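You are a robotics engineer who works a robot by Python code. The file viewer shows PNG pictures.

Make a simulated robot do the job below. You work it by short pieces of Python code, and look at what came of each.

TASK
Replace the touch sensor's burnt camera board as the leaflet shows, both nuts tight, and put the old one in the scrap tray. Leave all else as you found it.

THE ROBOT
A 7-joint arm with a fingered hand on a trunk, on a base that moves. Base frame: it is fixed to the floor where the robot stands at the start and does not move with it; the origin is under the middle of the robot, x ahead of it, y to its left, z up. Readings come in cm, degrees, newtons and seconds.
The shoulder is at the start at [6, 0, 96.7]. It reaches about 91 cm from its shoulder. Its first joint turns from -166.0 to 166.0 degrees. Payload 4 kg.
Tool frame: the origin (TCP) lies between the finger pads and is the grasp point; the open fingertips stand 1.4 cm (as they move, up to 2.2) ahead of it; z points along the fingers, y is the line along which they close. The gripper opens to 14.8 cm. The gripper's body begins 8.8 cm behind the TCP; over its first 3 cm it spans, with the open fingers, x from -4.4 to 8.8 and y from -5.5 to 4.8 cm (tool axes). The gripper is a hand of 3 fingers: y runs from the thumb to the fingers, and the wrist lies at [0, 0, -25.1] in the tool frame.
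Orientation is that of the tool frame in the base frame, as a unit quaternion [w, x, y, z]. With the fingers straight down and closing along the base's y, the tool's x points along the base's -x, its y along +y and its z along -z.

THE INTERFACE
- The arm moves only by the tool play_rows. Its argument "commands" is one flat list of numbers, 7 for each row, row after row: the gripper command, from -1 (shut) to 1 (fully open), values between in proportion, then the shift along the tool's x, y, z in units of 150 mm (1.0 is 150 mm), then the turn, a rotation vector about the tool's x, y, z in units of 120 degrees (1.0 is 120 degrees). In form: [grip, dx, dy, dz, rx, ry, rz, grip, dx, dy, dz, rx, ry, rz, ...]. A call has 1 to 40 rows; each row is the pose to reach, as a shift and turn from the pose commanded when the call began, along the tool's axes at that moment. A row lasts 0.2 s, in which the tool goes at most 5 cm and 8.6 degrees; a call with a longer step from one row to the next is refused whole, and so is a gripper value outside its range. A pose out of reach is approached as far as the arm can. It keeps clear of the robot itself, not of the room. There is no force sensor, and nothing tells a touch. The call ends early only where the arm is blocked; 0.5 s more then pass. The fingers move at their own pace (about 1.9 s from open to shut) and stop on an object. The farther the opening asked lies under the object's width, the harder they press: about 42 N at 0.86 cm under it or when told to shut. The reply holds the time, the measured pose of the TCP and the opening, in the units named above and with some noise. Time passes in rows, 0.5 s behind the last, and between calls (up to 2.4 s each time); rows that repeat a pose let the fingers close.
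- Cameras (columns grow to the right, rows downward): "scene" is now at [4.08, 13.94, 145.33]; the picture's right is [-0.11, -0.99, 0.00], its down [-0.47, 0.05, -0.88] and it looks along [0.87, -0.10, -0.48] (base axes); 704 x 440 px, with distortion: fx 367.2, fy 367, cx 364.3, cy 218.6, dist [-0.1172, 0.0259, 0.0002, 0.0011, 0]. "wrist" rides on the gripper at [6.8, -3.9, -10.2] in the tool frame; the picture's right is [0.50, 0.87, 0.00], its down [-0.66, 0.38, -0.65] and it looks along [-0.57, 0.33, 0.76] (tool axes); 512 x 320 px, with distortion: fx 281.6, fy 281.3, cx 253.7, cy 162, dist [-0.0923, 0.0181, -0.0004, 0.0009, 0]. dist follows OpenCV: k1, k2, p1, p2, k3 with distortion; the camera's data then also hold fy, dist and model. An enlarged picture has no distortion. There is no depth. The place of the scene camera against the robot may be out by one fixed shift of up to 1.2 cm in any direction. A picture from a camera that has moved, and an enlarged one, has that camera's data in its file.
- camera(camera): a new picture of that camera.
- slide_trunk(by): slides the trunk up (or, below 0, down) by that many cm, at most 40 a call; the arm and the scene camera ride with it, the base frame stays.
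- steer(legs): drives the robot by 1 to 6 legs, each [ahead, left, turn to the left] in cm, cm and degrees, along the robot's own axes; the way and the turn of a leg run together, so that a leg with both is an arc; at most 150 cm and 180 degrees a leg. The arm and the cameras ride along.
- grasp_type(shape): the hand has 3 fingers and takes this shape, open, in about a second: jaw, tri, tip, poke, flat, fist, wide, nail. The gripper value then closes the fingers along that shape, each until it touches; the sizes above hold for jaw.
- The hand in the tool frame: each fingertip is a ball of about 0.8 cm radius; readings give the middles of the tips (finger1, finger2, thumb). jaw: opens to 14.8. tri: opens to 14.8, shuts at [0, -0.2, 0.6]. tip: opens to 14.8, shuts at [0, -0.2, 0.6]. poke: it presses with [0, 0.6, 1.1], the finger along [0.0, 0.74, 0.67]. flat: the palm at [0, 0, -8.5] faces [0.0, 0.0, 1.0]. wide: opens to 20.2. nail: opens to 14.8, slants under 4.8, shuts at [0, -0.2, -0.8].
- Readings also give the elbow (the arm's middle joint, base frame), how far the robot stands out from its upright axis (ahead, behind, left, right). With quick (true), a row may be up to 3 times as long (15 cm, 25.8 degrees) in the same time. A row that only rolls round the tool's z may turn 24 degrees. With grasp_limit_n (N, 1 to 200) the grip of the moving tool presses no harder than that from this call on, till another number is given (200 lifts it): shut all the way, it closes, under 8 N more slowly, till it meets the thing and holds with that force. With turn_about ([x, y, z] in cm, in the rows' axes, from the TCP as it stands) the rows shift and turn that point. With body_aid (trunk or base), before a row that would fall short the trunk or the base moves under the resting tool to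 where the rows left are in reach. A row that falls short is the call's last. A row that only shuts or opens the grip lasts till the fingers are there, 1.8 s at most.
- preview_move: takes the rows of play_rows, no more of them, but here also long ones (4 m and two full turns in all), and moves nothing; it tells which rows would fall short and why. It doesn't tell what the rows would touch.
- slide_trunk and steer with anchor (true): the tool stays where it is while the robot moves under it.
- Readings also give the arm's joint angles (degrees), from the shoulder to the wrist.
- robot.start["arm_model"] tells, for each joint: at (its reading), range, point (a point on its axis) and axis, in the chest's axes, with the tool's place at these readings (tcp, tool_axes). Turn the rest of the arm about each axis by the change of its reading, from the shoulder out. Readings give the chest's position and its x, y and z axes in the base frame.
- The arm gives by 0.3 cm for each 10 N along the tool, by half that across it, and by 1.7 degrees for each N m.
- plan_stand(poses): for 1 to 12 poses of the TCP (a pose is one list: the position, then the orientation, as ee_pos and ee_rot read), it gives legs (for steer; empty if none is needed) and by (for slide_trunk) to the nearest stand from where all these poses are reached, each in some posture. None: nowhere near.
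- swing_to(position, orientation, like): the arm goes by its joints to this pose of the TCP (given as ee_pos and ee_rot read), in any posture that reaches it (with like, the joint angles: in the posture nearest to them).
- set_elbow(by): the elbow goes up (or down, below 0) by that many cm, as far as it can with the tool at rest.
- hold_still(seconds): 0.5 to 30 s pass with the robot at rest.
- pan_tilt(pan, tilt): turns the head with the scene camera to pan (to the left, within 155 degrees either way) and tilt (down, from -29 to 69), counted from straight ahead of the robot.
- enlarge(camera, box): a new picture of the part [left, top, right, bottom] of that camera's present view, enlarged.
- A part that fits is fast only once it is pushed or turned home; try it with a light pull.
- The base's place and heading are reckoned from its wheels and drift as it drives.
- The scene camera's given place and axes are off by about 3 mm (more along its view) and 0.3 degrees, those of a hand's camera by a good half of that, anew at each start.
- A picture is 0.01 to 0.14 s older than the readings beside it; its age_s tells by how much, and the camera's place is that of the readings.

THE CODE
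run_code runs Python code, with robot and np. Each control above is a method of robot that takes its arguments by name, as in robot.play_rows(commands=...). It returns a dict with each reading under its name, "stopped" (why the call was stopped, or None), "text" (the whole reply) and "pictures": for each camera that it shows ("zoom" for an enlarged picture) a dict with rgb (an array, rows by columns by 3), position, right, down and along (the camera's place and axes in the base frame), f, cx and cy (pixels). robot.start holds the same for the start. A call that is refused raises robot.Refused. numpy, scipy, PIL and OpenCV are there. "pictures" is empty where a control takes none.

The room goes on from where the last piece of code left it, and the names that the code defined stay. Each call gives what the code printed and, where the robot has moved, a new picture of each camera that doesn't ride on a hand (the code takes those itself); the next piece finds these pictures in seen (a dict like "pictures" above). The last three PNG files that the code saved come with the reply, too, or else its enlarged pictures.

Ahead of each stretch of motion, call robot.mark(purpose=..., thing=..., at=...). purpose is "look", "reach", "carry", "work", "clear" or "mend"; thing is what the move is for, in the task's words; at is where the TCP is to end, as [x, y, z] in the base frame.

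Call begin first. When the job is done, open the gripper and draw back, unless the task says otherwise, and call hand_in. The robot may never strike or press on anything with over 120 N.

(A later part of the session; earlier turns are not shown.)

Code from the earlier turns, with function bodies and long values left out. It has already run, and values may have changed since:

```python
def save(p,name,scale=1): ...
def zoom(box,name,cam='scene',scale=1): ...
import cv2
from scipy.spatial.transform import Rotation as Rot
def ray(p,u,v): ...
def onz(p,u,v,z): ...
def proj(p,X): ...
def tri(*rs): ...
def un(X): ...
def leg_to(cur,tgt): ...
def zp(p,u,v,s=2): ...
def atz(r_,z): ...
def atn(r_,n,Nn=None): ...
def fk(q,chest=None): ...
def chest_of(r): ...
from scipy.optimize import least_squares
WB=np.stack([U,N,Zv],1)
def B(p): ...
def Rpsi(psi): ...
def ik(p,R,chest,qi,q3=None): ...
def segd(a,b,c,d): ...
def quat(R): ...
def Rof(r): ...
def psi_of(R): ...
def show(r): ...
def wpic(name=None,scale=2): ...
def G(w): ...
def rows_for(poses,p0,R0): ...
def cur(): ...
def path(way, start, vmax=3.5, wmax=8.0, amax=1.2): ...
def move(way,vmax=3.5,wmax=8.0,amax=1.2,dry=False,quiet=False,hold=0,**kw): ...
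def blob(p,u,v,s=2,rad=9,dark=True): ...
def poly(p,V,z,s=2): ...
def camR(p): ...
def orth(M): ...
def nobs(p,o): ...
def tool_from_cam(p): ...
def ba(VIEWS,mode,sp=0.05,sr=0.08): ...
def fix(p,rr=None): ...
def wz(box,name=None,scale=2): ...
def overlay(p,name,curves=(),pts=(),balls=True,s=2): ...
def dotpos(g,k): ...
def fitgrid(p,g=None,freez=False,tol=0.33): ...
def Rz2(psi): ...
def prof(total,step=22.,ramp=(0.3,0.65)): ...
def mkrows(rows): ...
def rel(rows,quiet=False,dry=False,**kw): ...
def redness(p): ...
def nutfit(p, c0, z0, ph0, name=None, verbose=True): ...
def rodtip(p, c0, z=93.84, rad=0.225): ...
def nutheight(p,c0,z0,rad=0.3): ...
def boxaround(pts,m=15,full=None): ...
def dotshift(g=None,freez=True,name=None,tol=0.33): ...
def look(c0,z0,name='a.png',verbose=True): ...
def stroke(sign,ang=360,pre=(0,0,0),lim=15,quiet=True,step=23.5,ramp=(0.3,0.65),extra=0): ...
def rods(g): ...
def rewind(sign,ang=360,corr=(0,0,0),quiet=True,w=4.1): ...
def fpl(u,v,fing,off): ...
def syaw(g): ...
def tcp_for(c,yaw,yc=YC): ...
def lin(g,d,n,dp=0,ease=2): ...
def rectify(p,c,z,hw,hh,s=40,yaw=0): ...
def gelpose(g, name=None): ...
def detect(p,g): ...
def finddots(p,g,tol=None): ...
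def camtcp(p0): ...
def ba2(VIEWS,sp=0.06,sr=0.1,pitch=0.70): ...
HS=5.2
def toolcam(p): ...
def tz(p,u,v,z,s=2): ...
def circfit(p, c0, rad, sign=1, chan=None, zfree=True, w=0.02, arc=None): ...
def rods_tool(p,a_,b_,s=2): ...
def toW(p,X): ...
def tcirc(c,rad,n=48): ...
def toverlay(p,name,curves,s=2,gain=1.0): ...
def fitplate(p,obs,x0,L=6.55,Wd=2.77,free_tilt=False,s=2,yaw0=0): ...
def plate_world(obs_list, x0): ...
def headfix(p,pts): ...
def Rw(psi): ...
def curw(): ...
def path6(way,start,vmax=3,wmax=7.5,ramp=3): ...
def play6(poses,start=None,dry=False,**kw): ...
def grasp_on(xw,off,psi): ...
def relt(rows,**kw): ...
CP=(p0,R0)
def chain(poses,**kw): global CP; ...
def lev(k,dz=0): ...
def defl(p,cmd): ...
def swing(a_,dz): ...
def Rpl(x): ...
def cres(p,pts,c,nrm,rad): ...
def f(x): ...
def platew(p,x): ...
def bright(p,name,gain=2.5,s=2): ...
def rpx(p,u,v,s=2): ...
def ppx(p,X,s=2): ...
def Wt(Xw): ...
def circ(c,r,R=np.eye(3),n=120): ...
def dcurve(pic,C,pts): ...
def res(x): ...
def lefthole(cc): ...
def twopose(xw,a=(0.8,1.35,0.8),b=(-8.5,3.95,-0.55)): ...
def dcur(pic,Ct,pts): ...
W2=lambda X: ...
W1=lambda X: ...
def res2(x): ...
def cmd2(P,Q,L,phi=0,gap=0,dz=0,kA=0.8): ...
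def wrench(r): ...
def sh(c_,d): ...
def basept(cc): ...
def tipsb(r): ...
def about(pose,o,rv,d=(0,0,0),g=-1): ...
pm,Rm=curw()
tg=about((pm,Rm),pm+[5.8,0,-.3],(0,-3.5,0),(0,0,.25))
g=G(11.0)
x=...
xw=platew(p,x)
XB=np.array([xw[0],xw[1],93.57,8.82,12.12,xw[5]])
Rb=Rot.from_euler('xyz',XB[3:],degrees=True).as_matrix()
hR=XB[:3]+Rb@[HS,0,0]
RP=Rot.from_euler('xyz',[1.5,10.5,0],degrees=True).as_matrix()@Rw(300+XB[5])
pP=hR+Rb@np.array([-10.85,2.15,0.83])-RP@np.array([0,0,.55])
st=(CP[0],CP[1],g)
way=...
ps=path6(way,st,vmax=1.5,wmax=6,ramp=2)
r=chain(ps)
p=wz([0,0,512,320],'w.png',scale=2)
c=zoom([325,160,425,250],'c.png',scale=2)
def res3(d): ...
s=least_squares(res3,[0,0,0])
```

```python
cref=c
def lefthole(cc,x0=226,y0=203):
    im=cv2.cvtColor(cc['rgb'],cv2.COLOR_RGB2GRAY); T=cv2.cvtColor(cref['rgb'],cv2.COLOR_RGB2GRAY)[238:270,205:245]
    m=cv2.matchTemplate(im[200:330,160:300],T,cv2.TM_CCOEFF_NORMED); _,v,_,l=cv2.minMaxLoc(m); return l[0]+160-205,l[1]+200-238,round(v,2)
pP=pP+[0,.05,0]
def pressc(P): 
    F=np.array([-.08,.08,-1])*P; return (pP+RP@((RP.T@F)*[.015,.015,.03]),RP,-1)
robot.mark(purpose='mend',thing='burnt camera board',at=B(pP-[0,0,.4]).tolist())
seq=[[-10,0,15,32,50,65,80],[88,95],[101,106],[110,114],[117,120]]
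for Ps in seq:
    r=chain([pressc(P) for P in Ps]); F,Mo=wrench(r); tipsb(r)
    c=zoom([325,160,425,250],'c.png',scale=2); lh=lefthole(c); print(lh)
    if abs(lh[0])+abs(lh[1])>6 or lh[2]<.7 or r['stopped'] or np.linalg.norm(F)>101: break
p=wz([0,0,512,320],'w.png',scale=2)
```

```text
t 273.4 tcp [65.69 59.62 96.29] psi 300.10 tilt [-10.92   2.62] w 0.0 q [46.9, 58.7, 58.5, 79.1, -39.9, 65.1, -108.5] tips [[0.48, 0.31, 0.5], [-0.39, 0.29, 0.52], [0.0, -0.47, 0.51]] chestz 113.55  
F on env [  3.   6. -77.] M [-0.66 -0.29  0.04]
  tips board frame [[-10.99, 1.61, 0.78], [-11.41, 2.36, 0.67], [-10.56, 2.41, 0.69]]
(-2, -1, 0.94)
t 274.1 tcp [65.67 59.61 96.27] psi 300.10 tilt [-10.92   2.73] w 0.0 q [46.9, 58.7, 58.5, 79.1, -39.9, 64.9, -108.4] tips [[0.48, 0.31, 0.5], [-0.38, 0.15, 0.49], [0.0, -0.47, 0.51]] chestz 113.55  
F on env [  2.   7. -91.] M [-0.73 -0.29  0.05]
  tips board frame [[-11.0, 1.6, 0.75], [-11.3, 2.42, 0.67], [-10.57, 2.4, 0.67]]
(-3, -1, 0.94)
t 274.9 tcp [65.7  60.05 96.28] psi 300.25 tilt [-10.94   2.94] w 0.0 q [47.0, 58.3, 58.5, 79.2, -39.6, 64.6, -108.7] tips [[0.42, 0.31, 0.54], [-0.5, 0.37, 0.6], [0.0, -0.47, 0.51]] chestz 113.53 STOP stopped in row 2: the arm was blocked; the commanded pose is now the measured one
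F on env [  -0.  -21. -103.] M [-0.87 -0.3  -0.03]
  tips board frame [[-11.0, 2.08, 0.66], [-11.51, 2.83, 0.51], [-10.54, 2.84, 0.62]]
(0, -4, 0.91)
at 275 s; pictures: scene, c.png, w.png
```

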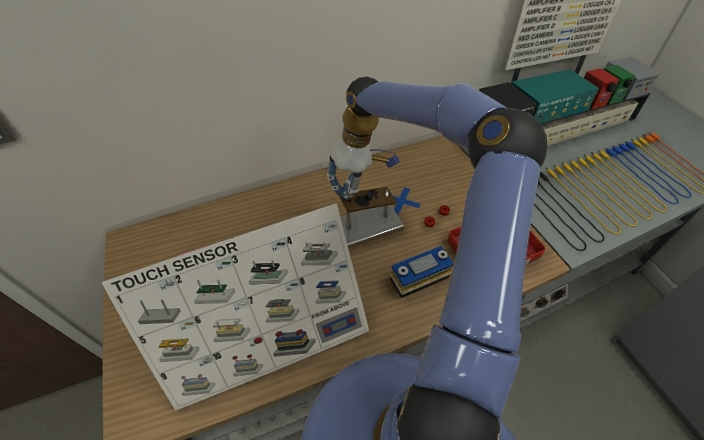

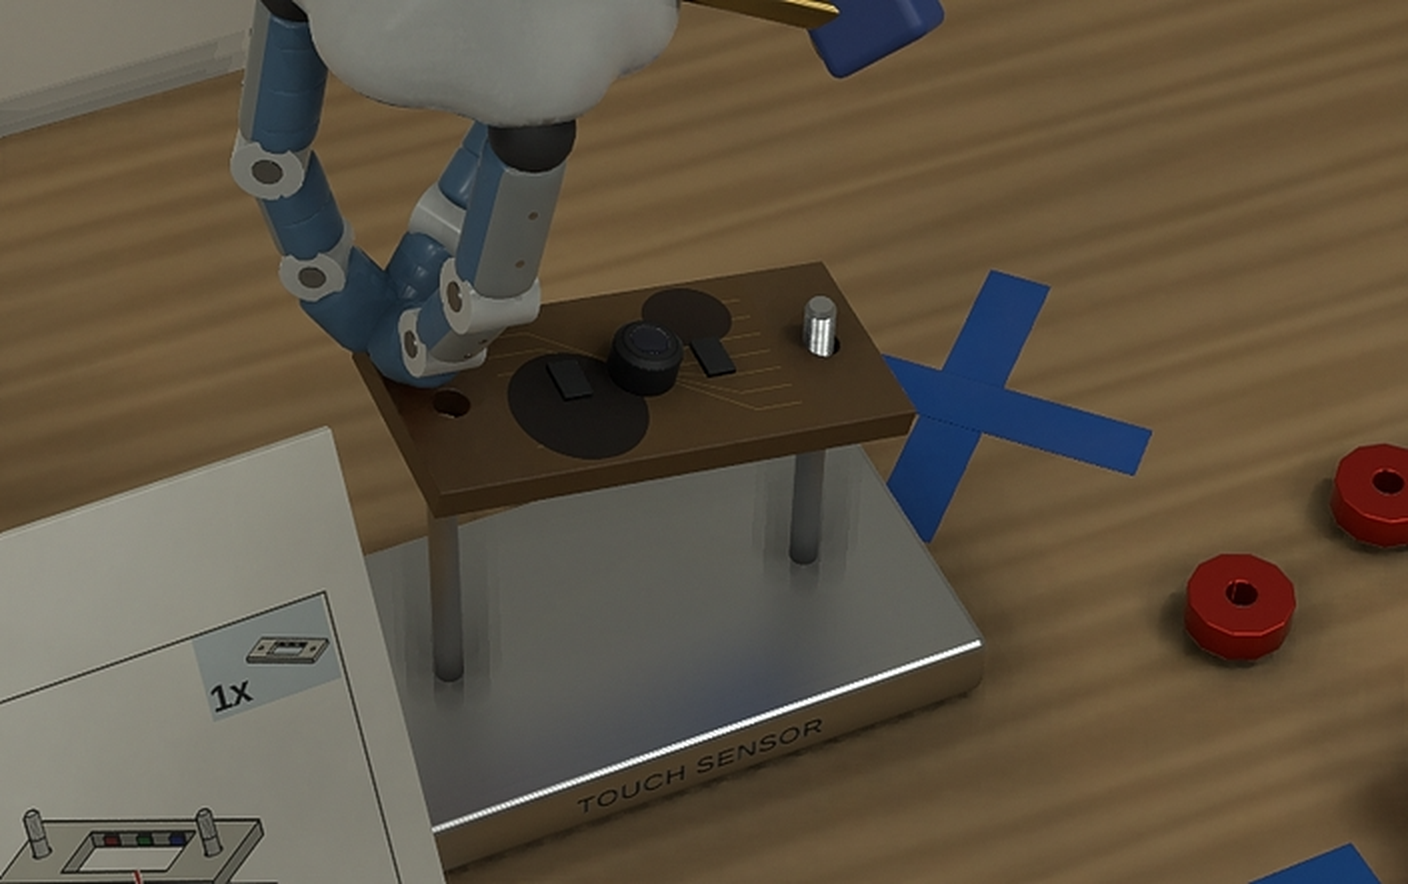

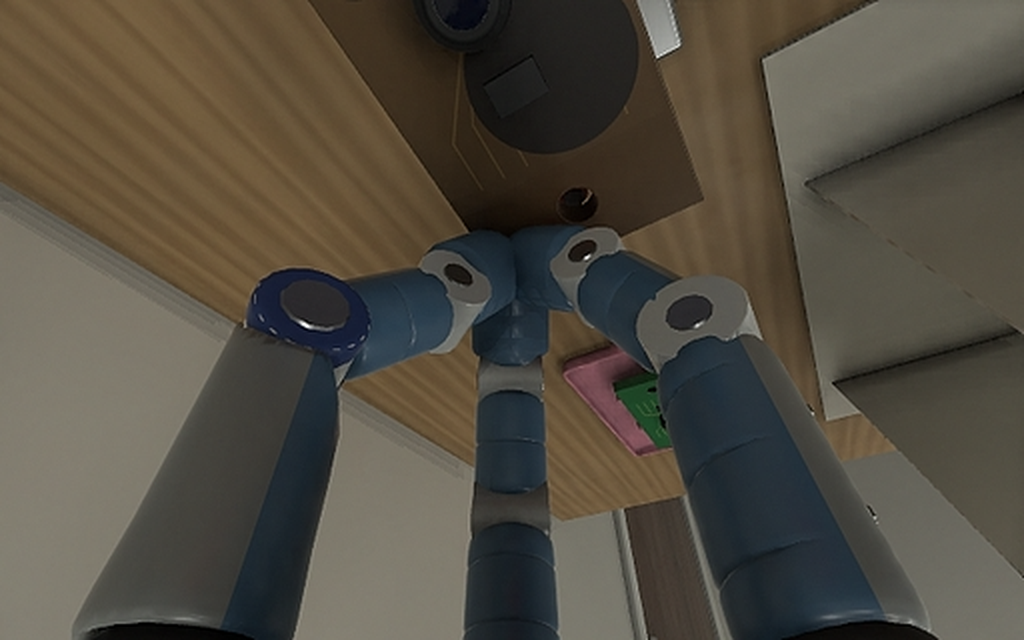

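```python
print(r['text'][:600])
CP=curw()
pl=wz([250,78,330,128]); bright(pl,'a.png',3)
def res4(d):
    c_=XB[:3]+d[:3]; R_=Rot.from_euler('xyz',d[3:6],degrees=True).as_matrix(); o=[]
    for cc,RR,off,obs in ((cref,Rb,XB[:3]+d[6:9],{(-1,-1):(438,502),(1,-1):(913,418),(1,1):(824,259),'h':(452,406),'l':(650,346)}),(c,R_,c_+d[6:9],{(-1,-1):(442,494),(1,-1):(916,411),(1,1):(821,263),'h':(451,402),'l':(648,338)})):
        for k,px in obs.items():
            loc=(-HS,0,0) if k=='h' else (0,0,1.15) if k=='l' else (k[0]*6.58,k[1]*2.78,0)
            o+=list(proj(cc,B(off+RR@np.array(loc)))[0]*2-px)
    hr=c_+R_@[HS,0,-.45]-(XB[:3]+Rb@[HS,0,-.45])
    return np.r_[o,hr[:2]*200]
s=least_squares(res4,[0,0,0,*XB[3:],0,0,0]); print(s.x,XB[3:],s.fun.round(1))
c2=zoom([345,185,405,220],'c2.png',scale=2)
```

```text
time_s: 274.9
ee_pos: [83.33, -31.28, 96.28]
ee_rot: [0.029, -0.481, 0.871, 0.095]
grip_width: 0.0
shape: jaw
fingertips: [[0.42, 0.31, 0.54], [-0.5, 0.37, 0.6], [0.0, -0.47, 0.51]]
joint angles: [47.0, 58.3, 58.5, 79.2, -39.6, 64.6, -108.7]
elbow: [59.63, -55.45, 129.71]
joints allow a turn about the tool's z of: [330.0, -70.0]
trunk travel left (down, up): [-57.1, 1.9]
robot x, y, heading: [25.43, -51.12, 27.4]
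stands out: [64.9, 33.4, 31.9, 31.9]
chest position: [25.32, -51.24, 113.53]
chest axes: [[0.8875, 0.4607, 0.0007], [-0.4607, 0.8875, 0.0], [-0.0006, -0.0004, 1.0]]
head pan, tilt: [-
[ 0.    0.08  0.01  2.04 12.25  0.43 -0.12 -0.84 -0.43] [ 8.82 12.12  0.78] [ 2.3  3.6 -1.1  1.5 -1.2 -4.9 -0.9  0.3  2.4 -0.8 -0.6 -1.2 -1.2 -0.3 -1.2 -0.6 -0.6  0.8  1.7  1.2  0.3 -0.2]
at 275 s; pictures: a.png, c2.png
```

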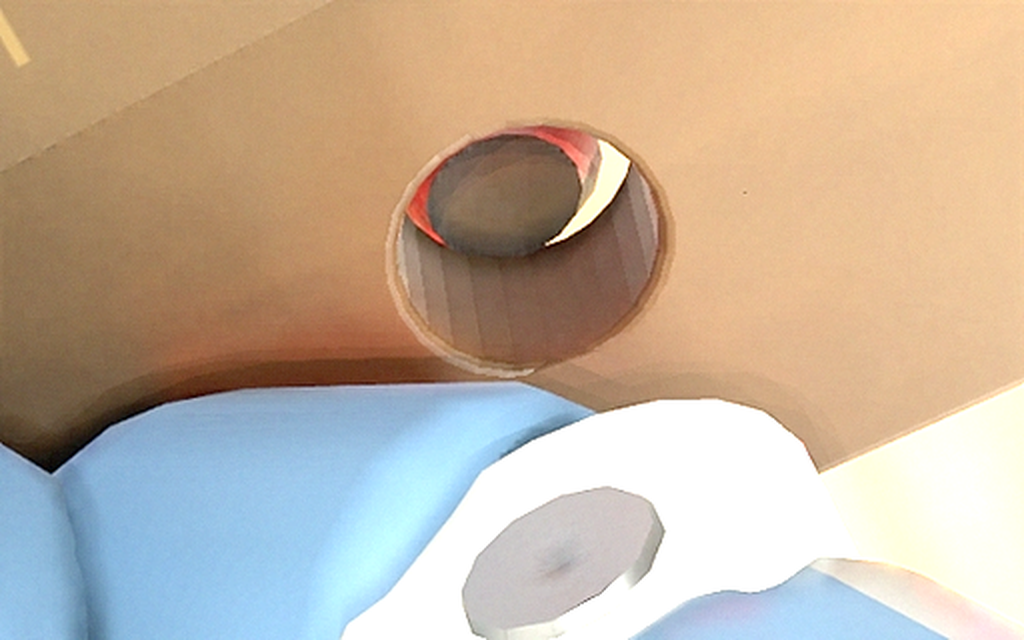

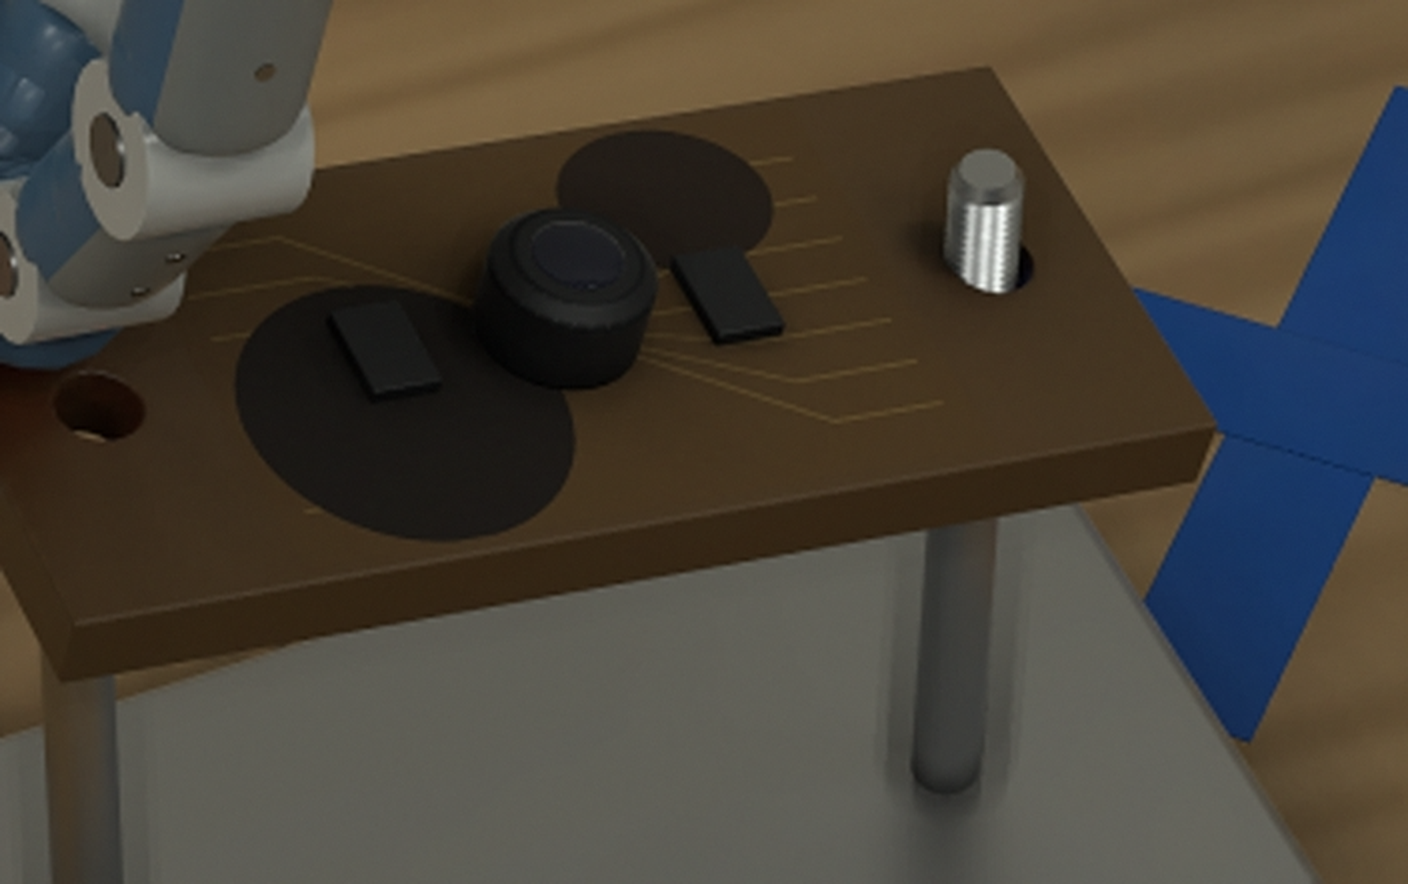

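```python
XB=np.r_[XB[:3]+s.x[:3]+[-.04,.08,0],s.x[3:6]]; Rb=Rot.from_euler('xyz',XB[3:],degrees=True).as_matrix(); hR=XB[:3]+Rb@[HS,0,0]; tipsb(r)
RP=Rot.from_euler('xyz',[-1,10.5,0],degrees=True).as_matrix()@Rw(300.5)
pP=hR+Rb@np.array([-10.85,2.0,0.83])-RP@np.array([0,0,.55]); print(pP,CP[0])
def pressc(P,f=(-.08,0,-1)): 
    F=np.array(f)*P; return (pP+RP@((RP.T@F)*[.015,.015,.03]),RP,-1)
def frontc(cc):
    im=cv2.cvtColor(cc['rgb'],cv2.COLOR_RGB2GRAY); T=cv2.cvtColor(cref['rgb'],cv2.COLOR_RGB2GRAY)[196:222,440:466]
    m=cv2.matchTemplate(im[160:280,410:500],T,cv2.TM_CCOEFF_NORMED); _,v,_,l=cv2.minMaxLoc(m); return l[0]+410-440,l[1]+160-196,round(v,2)
cref=c
robot.mark(purpose='mend',thing='burnt camera board',at=B(pP).tolist())
for Ps in [[-8,0,10,20],[32,44],[56,68]]:
    r=chain([pressc(P) for P in Ps]); F,Mo=wrench(r); tipsb(r)
    c=zoom([325,160,425,250],'c.png',scale=2); lh=lefthole(c); fc=frontc(c); print(lh,fc)
    if abs(lh[1])>2 or abs(fc[1])>2 or lh[2]<.7 or r['stopped']: break
if r['stopped']: CP=curw()
p=wz([0,0,512,320],'w.png',scale=2)
```

```text
tips board frame [[-10.98, 1.79, 0.89], [-11.5, 2.55, 0.83], [-10.52, 2.55, 0.94]]
[65.76 59.78 96.2 ] [65.7  60.05 96.28]
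t 276.1 tcp [65.72 59.78 96.3 ] psi 299.99 tilt [-10.82  -0.66] w 0.0 q [44.4, 59.8, 57.3, 74.8, -38.7, 69.8, -109.2] tips [[0.42, 0.31, 0.54], [-0.5, 0.37, 0.6], [0.0, -0.47, 0.51]] chestz 113.64  
F on env [  1.  -0. -24.] M [-0.18 -0.23  0.13]
  tips board frame [[-10.97, 1.49, 0.96], [-11.48, 2.25, 0.85], [-10.5, 2.24, 0.96]]
(-1, 1, 0.99) (-1, 1, 0.9)
t 276.7 tcp [65.7  59.76 96.26] psi 299.98 tilt [-10.83  -0.55] w 0.0 q [44.3, 59.9, 57.2, 74.7, -38.7, 69.5, -109.2] tips [[0.42, 0.31, 0.54], [-0.52, 0.27, 0.53], [0.0, -0.47, 0.51]] chestz 113.62  
F on env [  1.   0. -47.] M [-0.24 -0.23  0.13]
  tips board frame [[-10.98, 1.48, 0.91], [-11.41, 2.31, 0.88], [-10.51, 2.23, 0.92]]
(-2, 1, 0.98) (-2, 0, 0.92)
t 277.5 tcp [65.63 59.76 96.21] psi 299.80 tilt [-10.95  -0.2 ] w 0.0 q [44.3, 60.0, 57.2, 74.8, -38.7, 69.3, -109.3] tips [[0.52, 0.29, 0.5], [-0.46, 0.22, 0.53], [0.0, -0.47, 0.51]] chestz 113.76  
F on env [  3.   0. -69.] M [-0.43 -0.3   0.24]
  tips board frame [[-10.97, 1.4, 0.89], [-11.4, 2.28, 0.82], [-10.57, 2.22, 0.86]]
(-2, 0, 0.96) (-3, 0, 0.93)
at 278 s; pictures: scene, c.png, w.png
```

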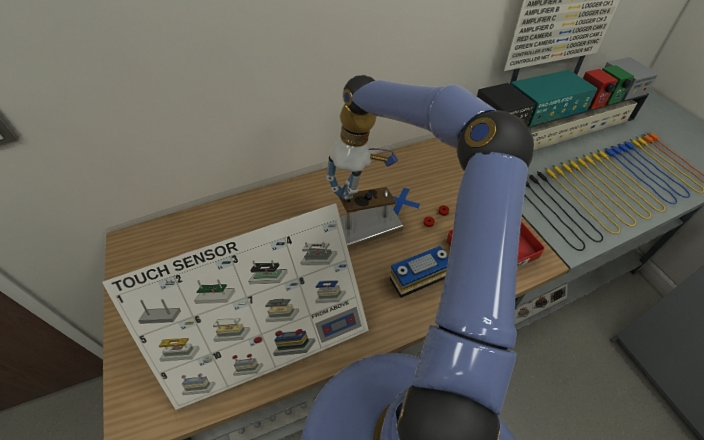

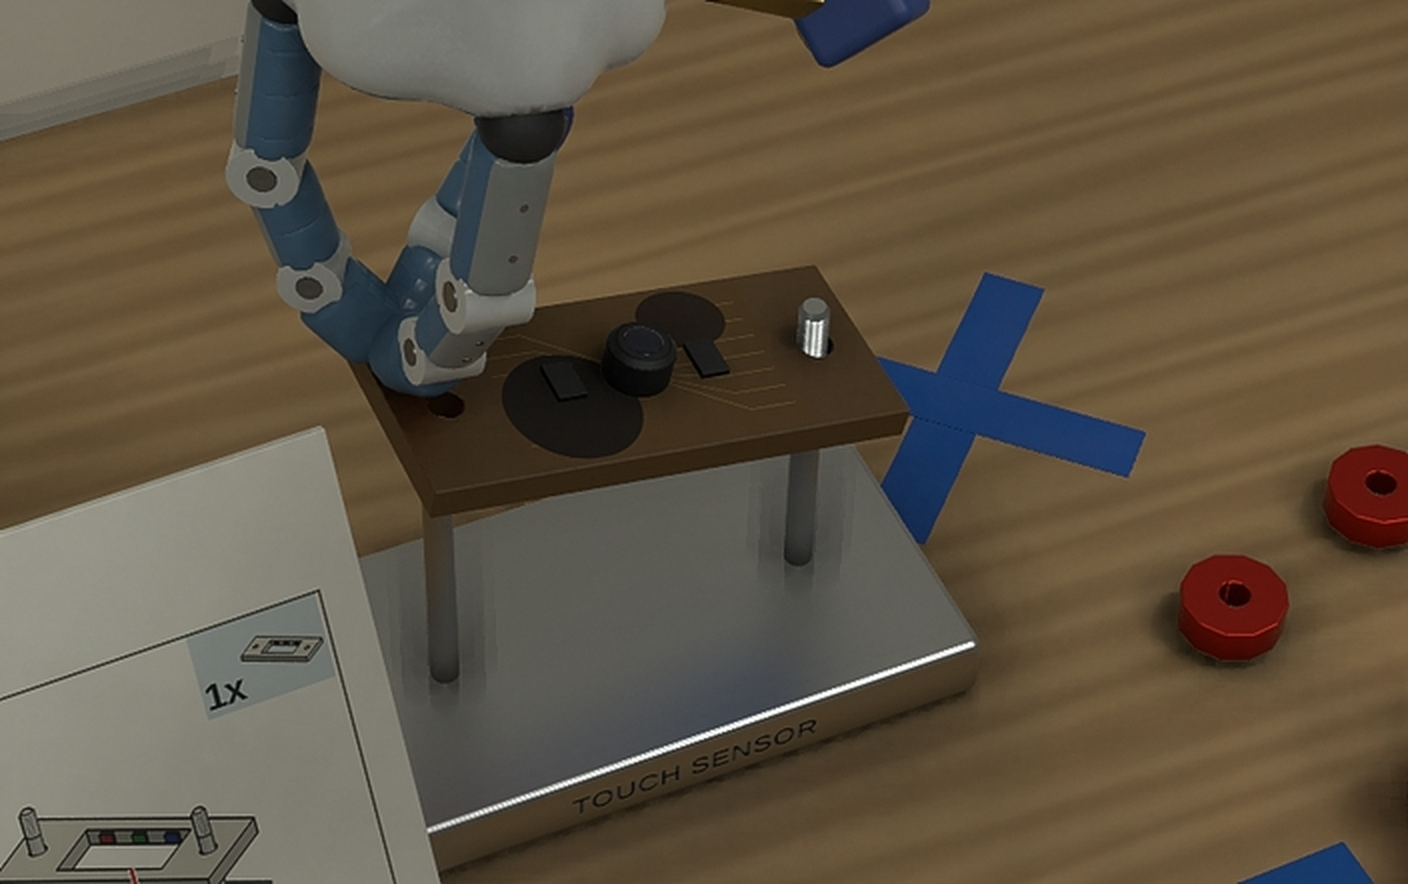

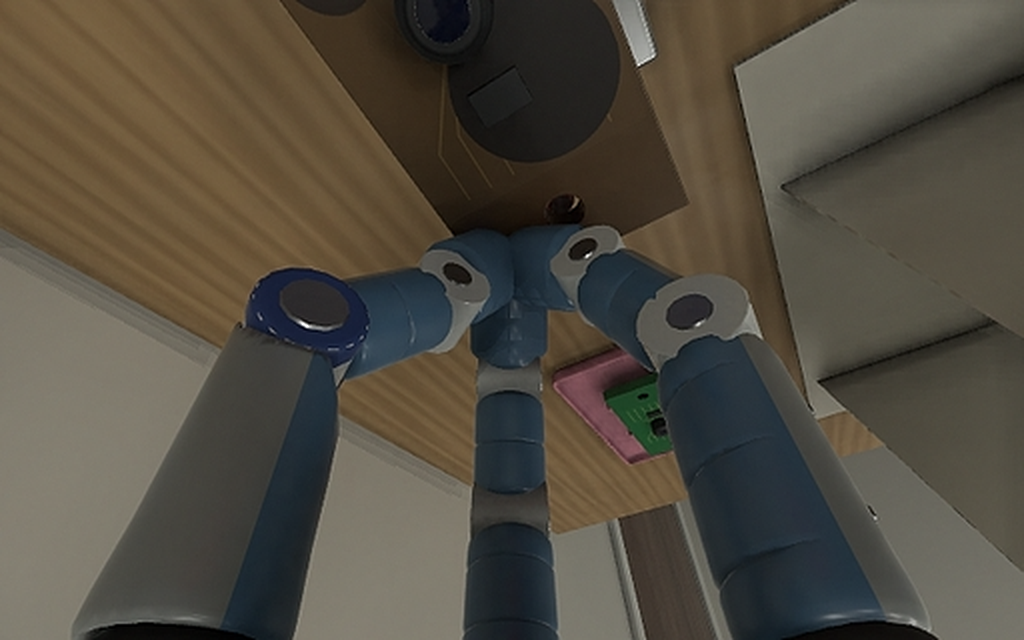

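```python
def boardfit(cc,x0,quiet=False):
    # scene-camera edge fit of the brown board: pose + common shift held by the right rod
    return None
def rock(side,roll0,hroll,psi,nc,xc=-10.95,Pmax=96,extra=.6,pre=()):
    global pP,RP,CP
    Rb_=Rot.from_euler('xyz',[roll0,XB[4],XB[5]],degrees=True).as_matrix(); hm=hR-Rb@[0,0,.45]
    RP=Rot.from_euler('xyz',[hroll,10.5,0],degrees=True).as_matrix()@Rw(psi)
    pP=hm+Rb_@np.array([xc,side*nc,0.45+0.88])-RP@np.array([0,0,.55])
    ps=list(pre(pP,RP)) if pre else []
    ps+=[pressc(P) for P in (-8,2,18,36,54,70,82,88)]; Pc=88; z0=None
    r=chain(ps)
    for i in range(6):
        F,Mo=wrench(r); f=np.linalg.norm(F); sink=pP[2]-r['ee_pos'][2]; print('   cmd',Pc,'f',round(f),'sink',round(sink,2))
        if r['stopped']: CP=curw(); break
        if f>Pmax-2.5 or sink>extra: break
        Pc+=min(Pmax-f+1,14); r=chain([pressc(Pc)])
    return r
robot.mark(purpose='mend',thing='burnt camera board',at=B(pP+[0,.35,-.5]).tolist())
un_=[pressc(P) for P in (45,20,-6)]
r=rock(1,2.0,-7,300.5,2.3,pre=lambda a,b:un_); tipsb(r)
c=zoom([325,160,425,250],'c.png',scale=2); print(lefthole(c),frontc(c))
p=wz([0,0,512,320],'w.png',scale=2)
```

```text
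t 280.2 tcp [65.71 60.52 96.11] psi 301.01 tilt [-10.51  -6.07] w 0.0 q [38.8, 62.9, 54.9, 64.6, -37.2, 78.7, -112.1] tips [[0.53, 0.31, 0.58], [-0.55, 0.35, 0.56], [0.01, -0.51, 0.4]] chestz 113.39 STOP stopped in row 11: the arm was blocked; the commanded pose is now the measured one
F on env [-10. -27. -81.] M [-0.53 -0.07  0.12]
   cmd 88 f 86 sink 0.16
  tips board frame [[-10.88, 2.08, 0.77], [-11.45, 2.98, 0.65], [-10.43, 2.95, 0.84]]
(0, -4, 0.93) (2, -4, 0.86)
at 280 s; pictures: scene, c.png, w.png
```

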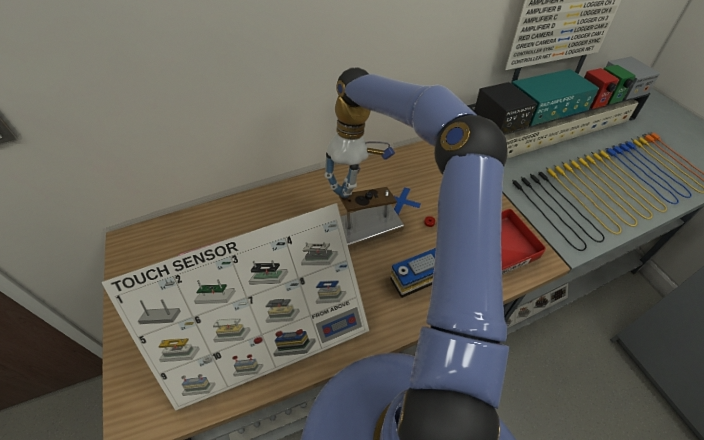

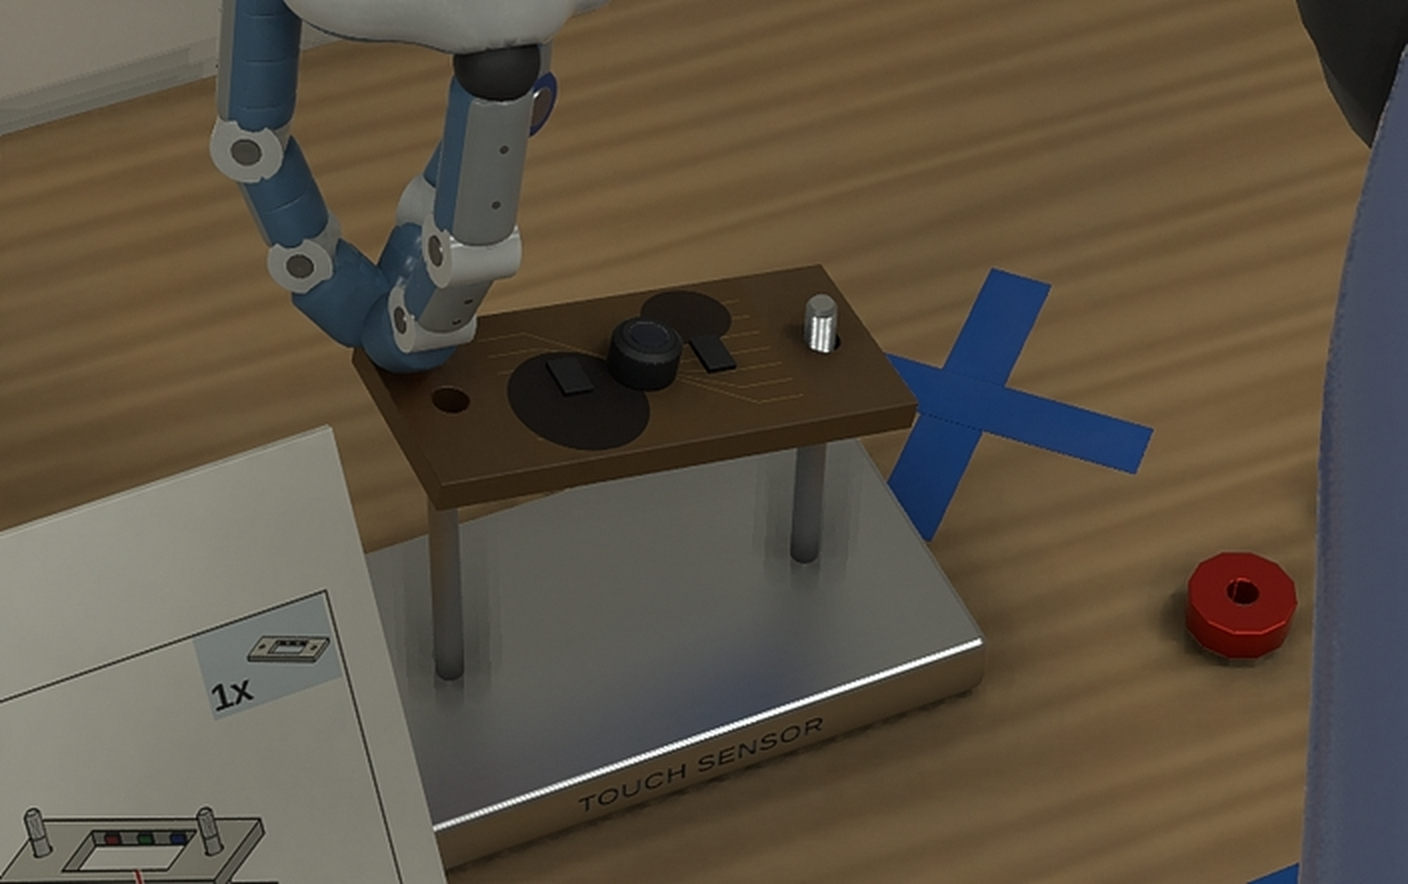

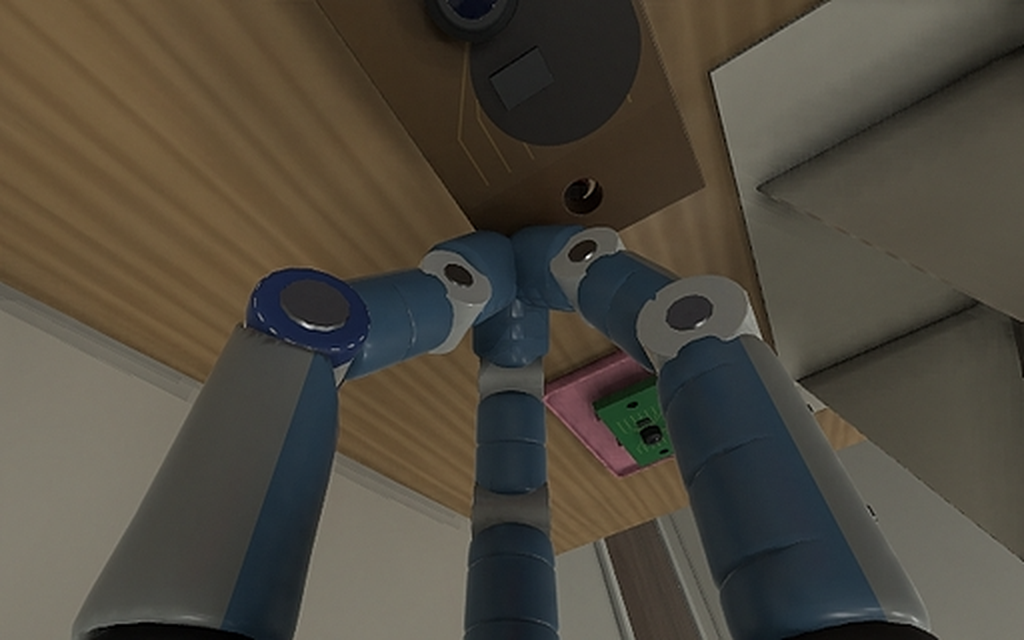

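```python
pl=wz([252,72,332,122]); bright(pl,'a.png',3)
def bfit(cc,obs,x0):
    def f(d):
        R_=Rot.from_euler('xyz',d[3:6],degrees=True).as_matrix(); o=[]
        for k,px in obs.items():
            if k=='rt': o+=list(proj(cc,B(np.r_[d[6:8],94.0]+SO))[0]*2-px); continue
            loc=(-HS,0,0) if k=='h' else (0,0,1.15) if k=='l' else (k[0]*6.58,k[1]*2.78,0)
            o+=list(proj(cc,B(d[:3]+SO+R_@np.array(loc)))[0]*2-px)
        return np.r_[o,((d[:3]+R_@[HS,0,-.45])[:2]-d[6:8])*200]
    s_=least_squares(f,np.r_[x0,76.0,57.8]); R_=Rot.from_euler('xyz',s_.x[3:6],degrees=True).as_matrix()
    print(s_.x,'hR',s_.x[:3]+R_@[HS,0,0],'hL',s_.x[:3]-R_@[HS,0,0],s_.fun.round(1)); return s_.x[:6]
SO=np.array([-.08,-.92,-.43])
x1=bfit(cref,{(-1,-1):(442,494),(1,-1):(916,411),(1,1):(821,263),'h':(451,402),'l':(648,338),'rt':(820,305)},XB)
x2=bfit(c,{(-1,-1):(442,486),(1,-1):(917,403),(1,1):(821,265),'h':(450,400),'l':(646,332),'rt':(821,303)},XB)
```

```text
[70.96 57.73 93.69  1.86 12.23  0.39 75.94 57.78] hR [76.04 57.76 92.59] hL [65.88 57.69 94.79] [-0.6 -1.1 -0.2 -0.4 -0.4 -0.5 -0.6  0.9  2.1  1.1 -0.2 -0.  -0.   0. ]
[70.98 57.8  93.67 -1.85 11.86  0.1  75.97 57.8 ] hR [76.06 57.81 92.6 ] hL [65.89 57.79 94.74] [-1.1 -1.1  0.7 -0.6 -1.  -0.7 -0.5  0.2  2.2  2.3 -0.2 -0.1 -0.   0. ]
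at 280 s; pictures: a.png
```

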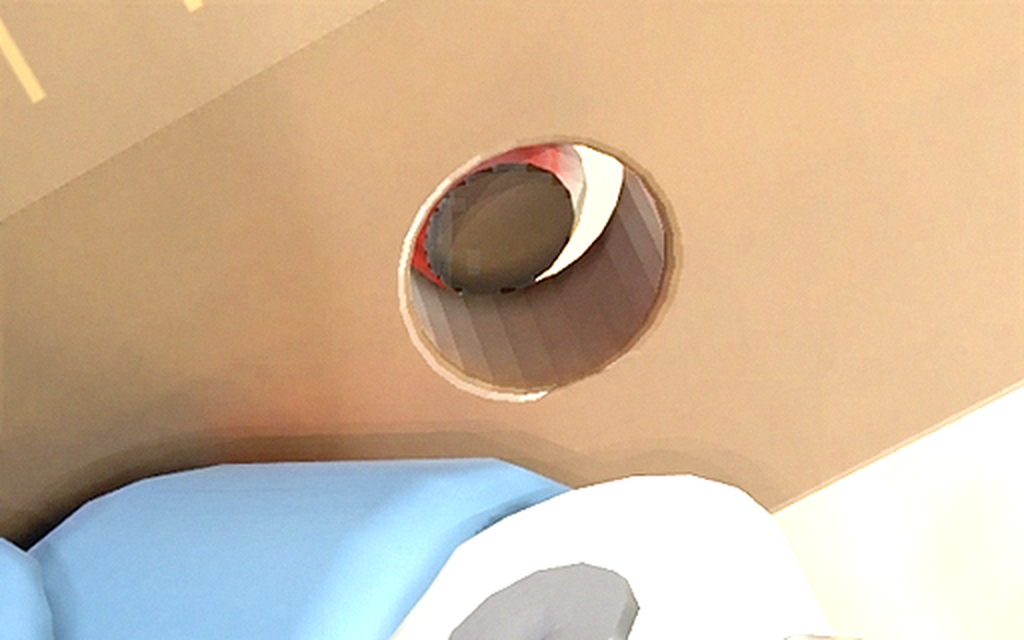

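```python
def holefit(pl,ang,top,bot,flat,ou=-.135):
    R_=Rot.from_euler('xyz',ang,degrees=True).as_matrix(); Wp=lambda X:(np.atleast_2d(X)-un(pl['t']))@(WB.T@pl['R'])
    def f(x):
        hb=x[:3]-R_@[0,0,.9]; tip=hb+[ou,x[3],x[4]]
        return np.r_[dcur(pl,Wp(circ(x[:3],.52,R_)),top),dcur(pl,Wp(circ(hb+R_@[0,0,.03],.49,R_)),bot),dcur(pl,Wp(circ(tip,.3)),flat),(x[2]-94.72)*30]
    s_=least_squares(f,[65.9,57.75,94.72,.05,.15]); print(s_.x,np.abs(s_.fun).max()); return s_.x
holefit(pl,[-1.85,12,.3],[(398,290),(432,200),(500,148),(560,135),(650,165),(682,250),(640,345),(530,401),(440,375)],[(622,170),(618,205),(597,243),(560,272),(535,281),(447,289),(415,270)],[(425,238),(445,193),(485,167),(525,163),(565,183),(575,215),(558,256),(520,283)])
```

```text
[66.02 57.88 94.65  0.1   0.12] 5.596141845120608
at 280 s; pictures: none, as the robot has not moved
```

```python
XB=x2.copy(); XB[2]-=.08; Rb=Rot.from_euler('xyz',XB[3:],degrees=True).as_matrix(); hR=XB[:3]+Rb@[HS,0,0]
FE={'FR':(917,408),'BR':(821,268),'FL':(442,490),'hole':(450,400),'rt':(821,305),'foot':(804,555),'lens':(646,335)}
def track(cc,ref,FE=FE,h=9,S=14):
    a=cv2.GaussianBlur(cv2.cvtColor(ref['rgb'],cv2.COLOR_RGB2GRAY).astype(np.float32),(0,0),.8); b=cv2.GaussianBlur(cv2.cvtColor(cc['rgb'],cv2.COLOR_RGB2GRAY).astype(np.float32),(0,0),.8); out={}
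    for k,(u,v) in FE.items():
        u,v=u//2,v//2; T=a[v-h:v+h+1,u-h:u+h+1]; m=cv2.matchTemplate(b[v-h-S:v+h+S+1,u-h-S:u+h+S+1],T,cv2.TM_CCOEFF_NORMED); _,q,_,(i,j)=cv2.minMaxLoc(m)
        d=np.array([i-S,j-S],float)
        if 0<i<2*S and 0<j<2*S:
            yy,xx=np.mgrid[-1:2,-1:2]; A=np.c_[xx.ravel()**2,yy.ravel()**2,(xx*yy).ravel(),xx.ravel(),yy.ravel(),np.ones(9)]; c_=np.linalg.lstsq(A,m[j-1:j+2,i-1:i+2].ravel(),rcond=None)[0]
            d+=np.clip(np.linalg.solve([[2*c_[0],c_[2]],[c_[2],2*c_[1]]],-c_[3:5]),-1,1)
        out[k]=d
    return out
def trk(name=None):
    global c
    c=robot.enlarge(camera='scene',box=[325,160,425,250])['pictures']['zoom']; o=track(c,cref)
    if name: save(c,name,2)
    print('   roll change %.2f'%((o['FR'][1]-o['BR'][1])/1.15),{k:(v-o['rt']).round(2).tolist() for k,v in o.items() if k!='rt'}); return (o['FR'][1]-o['BR'][1])/1.15
cref=c; trk()
RP=Rot.from_euler('xyz',[-7,10.5,0],degrees=True).as_matrix()@Rw(300.5)
pP=hR+Rb@np.array([-11.0,2.15,0.88])-RP@np.array([0,0,.55]); print(pP,CP[0])
robot.mark(purpose='mend',thing='burnt camera board',at=B(pP-[0,0,.3]).tolist())
for Ps in [[-10,-4,8,24,40,52,60],[68],[75],[81],[87],[92],[97]]:
    r=chain([pressc(P) for P in Ps]); F,Mo=wrench(r); tipsb(r); d=trk()
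    if r['stopped']: CP=curw(); break
    if abs(d)>3: break
trk('c.png'); pl=wz([252,72,332,122]); bright(pl,'a.png',3)
```

```text
roll change -0.15 {'FR': [0.03, -0.18], 'BR': [0.05, -0.01], 'FL': [-0.14, -0.09], 'hole': [0.02, -0.0], 'foot': [0.02, 0.03], 'lens': [0.08, -0.1]}
[65.56 60.04 96.12] [65.71 60.52 96.11]
t 281.8 tcp [65.45 59.9  96.11] psi 300.81 tilt [-10.5   -6.62] w 0.0 q [38.6, 63.0, 54.5, 65.1, -36.9, 78.7, -111.7] tips [[0.53, 0.31, 0.58], [-0.43, 0.34, 0.49], [0.01, -0.51, 0.4]] chestz 113.59  
F on env [  3.   9. -61.] M [-0.18 -0.05  0.24]
  tips board frame [[-11.12, 1.4, 0.87], [-11.62, 2.22, 0.88], [-10.67, 2.27, 0.98]]
   roll change -1.73 {'FR': [0.21, -1.09], 'BR': [-0.14, 0.9], 'FL': [0.43, -1.25], 'hole': [0.51, -0.25], 'foot': [0.4, -0.25], 'lens': [0.2, -0.32]}
t 282.3 tcp [65.43 59.89 96.08] psi 300.80 tilt [-10.61  -6.62] w 0.0 q [38.6, 63.0, 54.5, 65.1, -36.9, 78.6, -111.7] tips [[0.52, 0.28, 0.47], [-0.43, 0.34, 0.49], [-0.02, -0.47, 0.54]] chestz 113.56  
F on env [  3.   9. -68.] M [-0.17 -0.12  0.24]
  tips board frame [[-11.11, 1.43, 0.94], [-11.63, 2.22, 0.85], [-10.72, 2.26, 0.81]]
   roll change -2.03 {'FR': [0.42, -1.14], 'BR': [-0.08, 1.19], 'FL': [0.51, -1.6], 'hole': [0.61, -0.38], 'foot': [0.58, -0.2], 'lens': [0.23, -0.49]}
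t 282.6 tcp [65.43 59.88 96.07] psi 300.80 tilt [-10.61  -6.62] w 0.0 q [38.6, 63.0, 54.4, 65.1, -36.9, 78.6, -111.7] tips [[0.52, 0.28, 0.47], [-0.43, 0.34, 0.49], [-0.02, -0.47, 0.54]] chestz 113.55  
F on env [  3.   9. -75.] M [-0.17 -0.12  0.24]
  tips board frame [[-11.11, 1.42, 0.93], [-11.63, 2.21, 0.84], [-10.73, 2.25, 0.8]]
   roll change -2.16 {'FR': [0.5, -1.14], 'BR': [-0.13, 1.34], 'FL': [0.54, -1.61], 'hole': [0.74, -0.3], 'foot': [0.58, -0.06], 'lens': [0.12, -0.41]}
t 283.5 tcp [65.36 60.31 96.15] psi 300.88 tilt [-10.61  -6.4 ] w 0.0 q [38.8, 62.5, 54.4, 65.3, -36.5, 78.3, -111.9] tips [[0.45, 0.29, 0.57], [-0.42, 0.21, 0.65], [-0.03, -0.58, 0.37]] chestz 113.56 STOP stopped in row 1: the arm was blocked; the commanded pose is now the measured one
F on env [  7. -19. -82.] M [-0.31 -0.13  0.2 ]
  tips board frame [[-11.23, 1.89, 0.9], [-11.59, 2.68, 0.75], [-10.72, 2.76, 1.05]]
   roll change -3.24 {'FR': [0.73, -2.18], 'BR': [-0.4, 1.54], 'FL': [-0.32, -2.58], 'hole': [-0.42, -0.89], 'foot': [0.02, -0.02], 'lens': [-0.49, -1.21]}
   roll change -3.19 {'FR': [0.74, -2.16], 'BR': [-0.42, 1.51], 'FL': [-0.33, -2.58], 'hole': [-0.39, -0.89], 'foot': [0.01, -0.0], 'lens': [-0.55, -1.21]}
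at 284 s; pictures: scene, c.png, a.png
```

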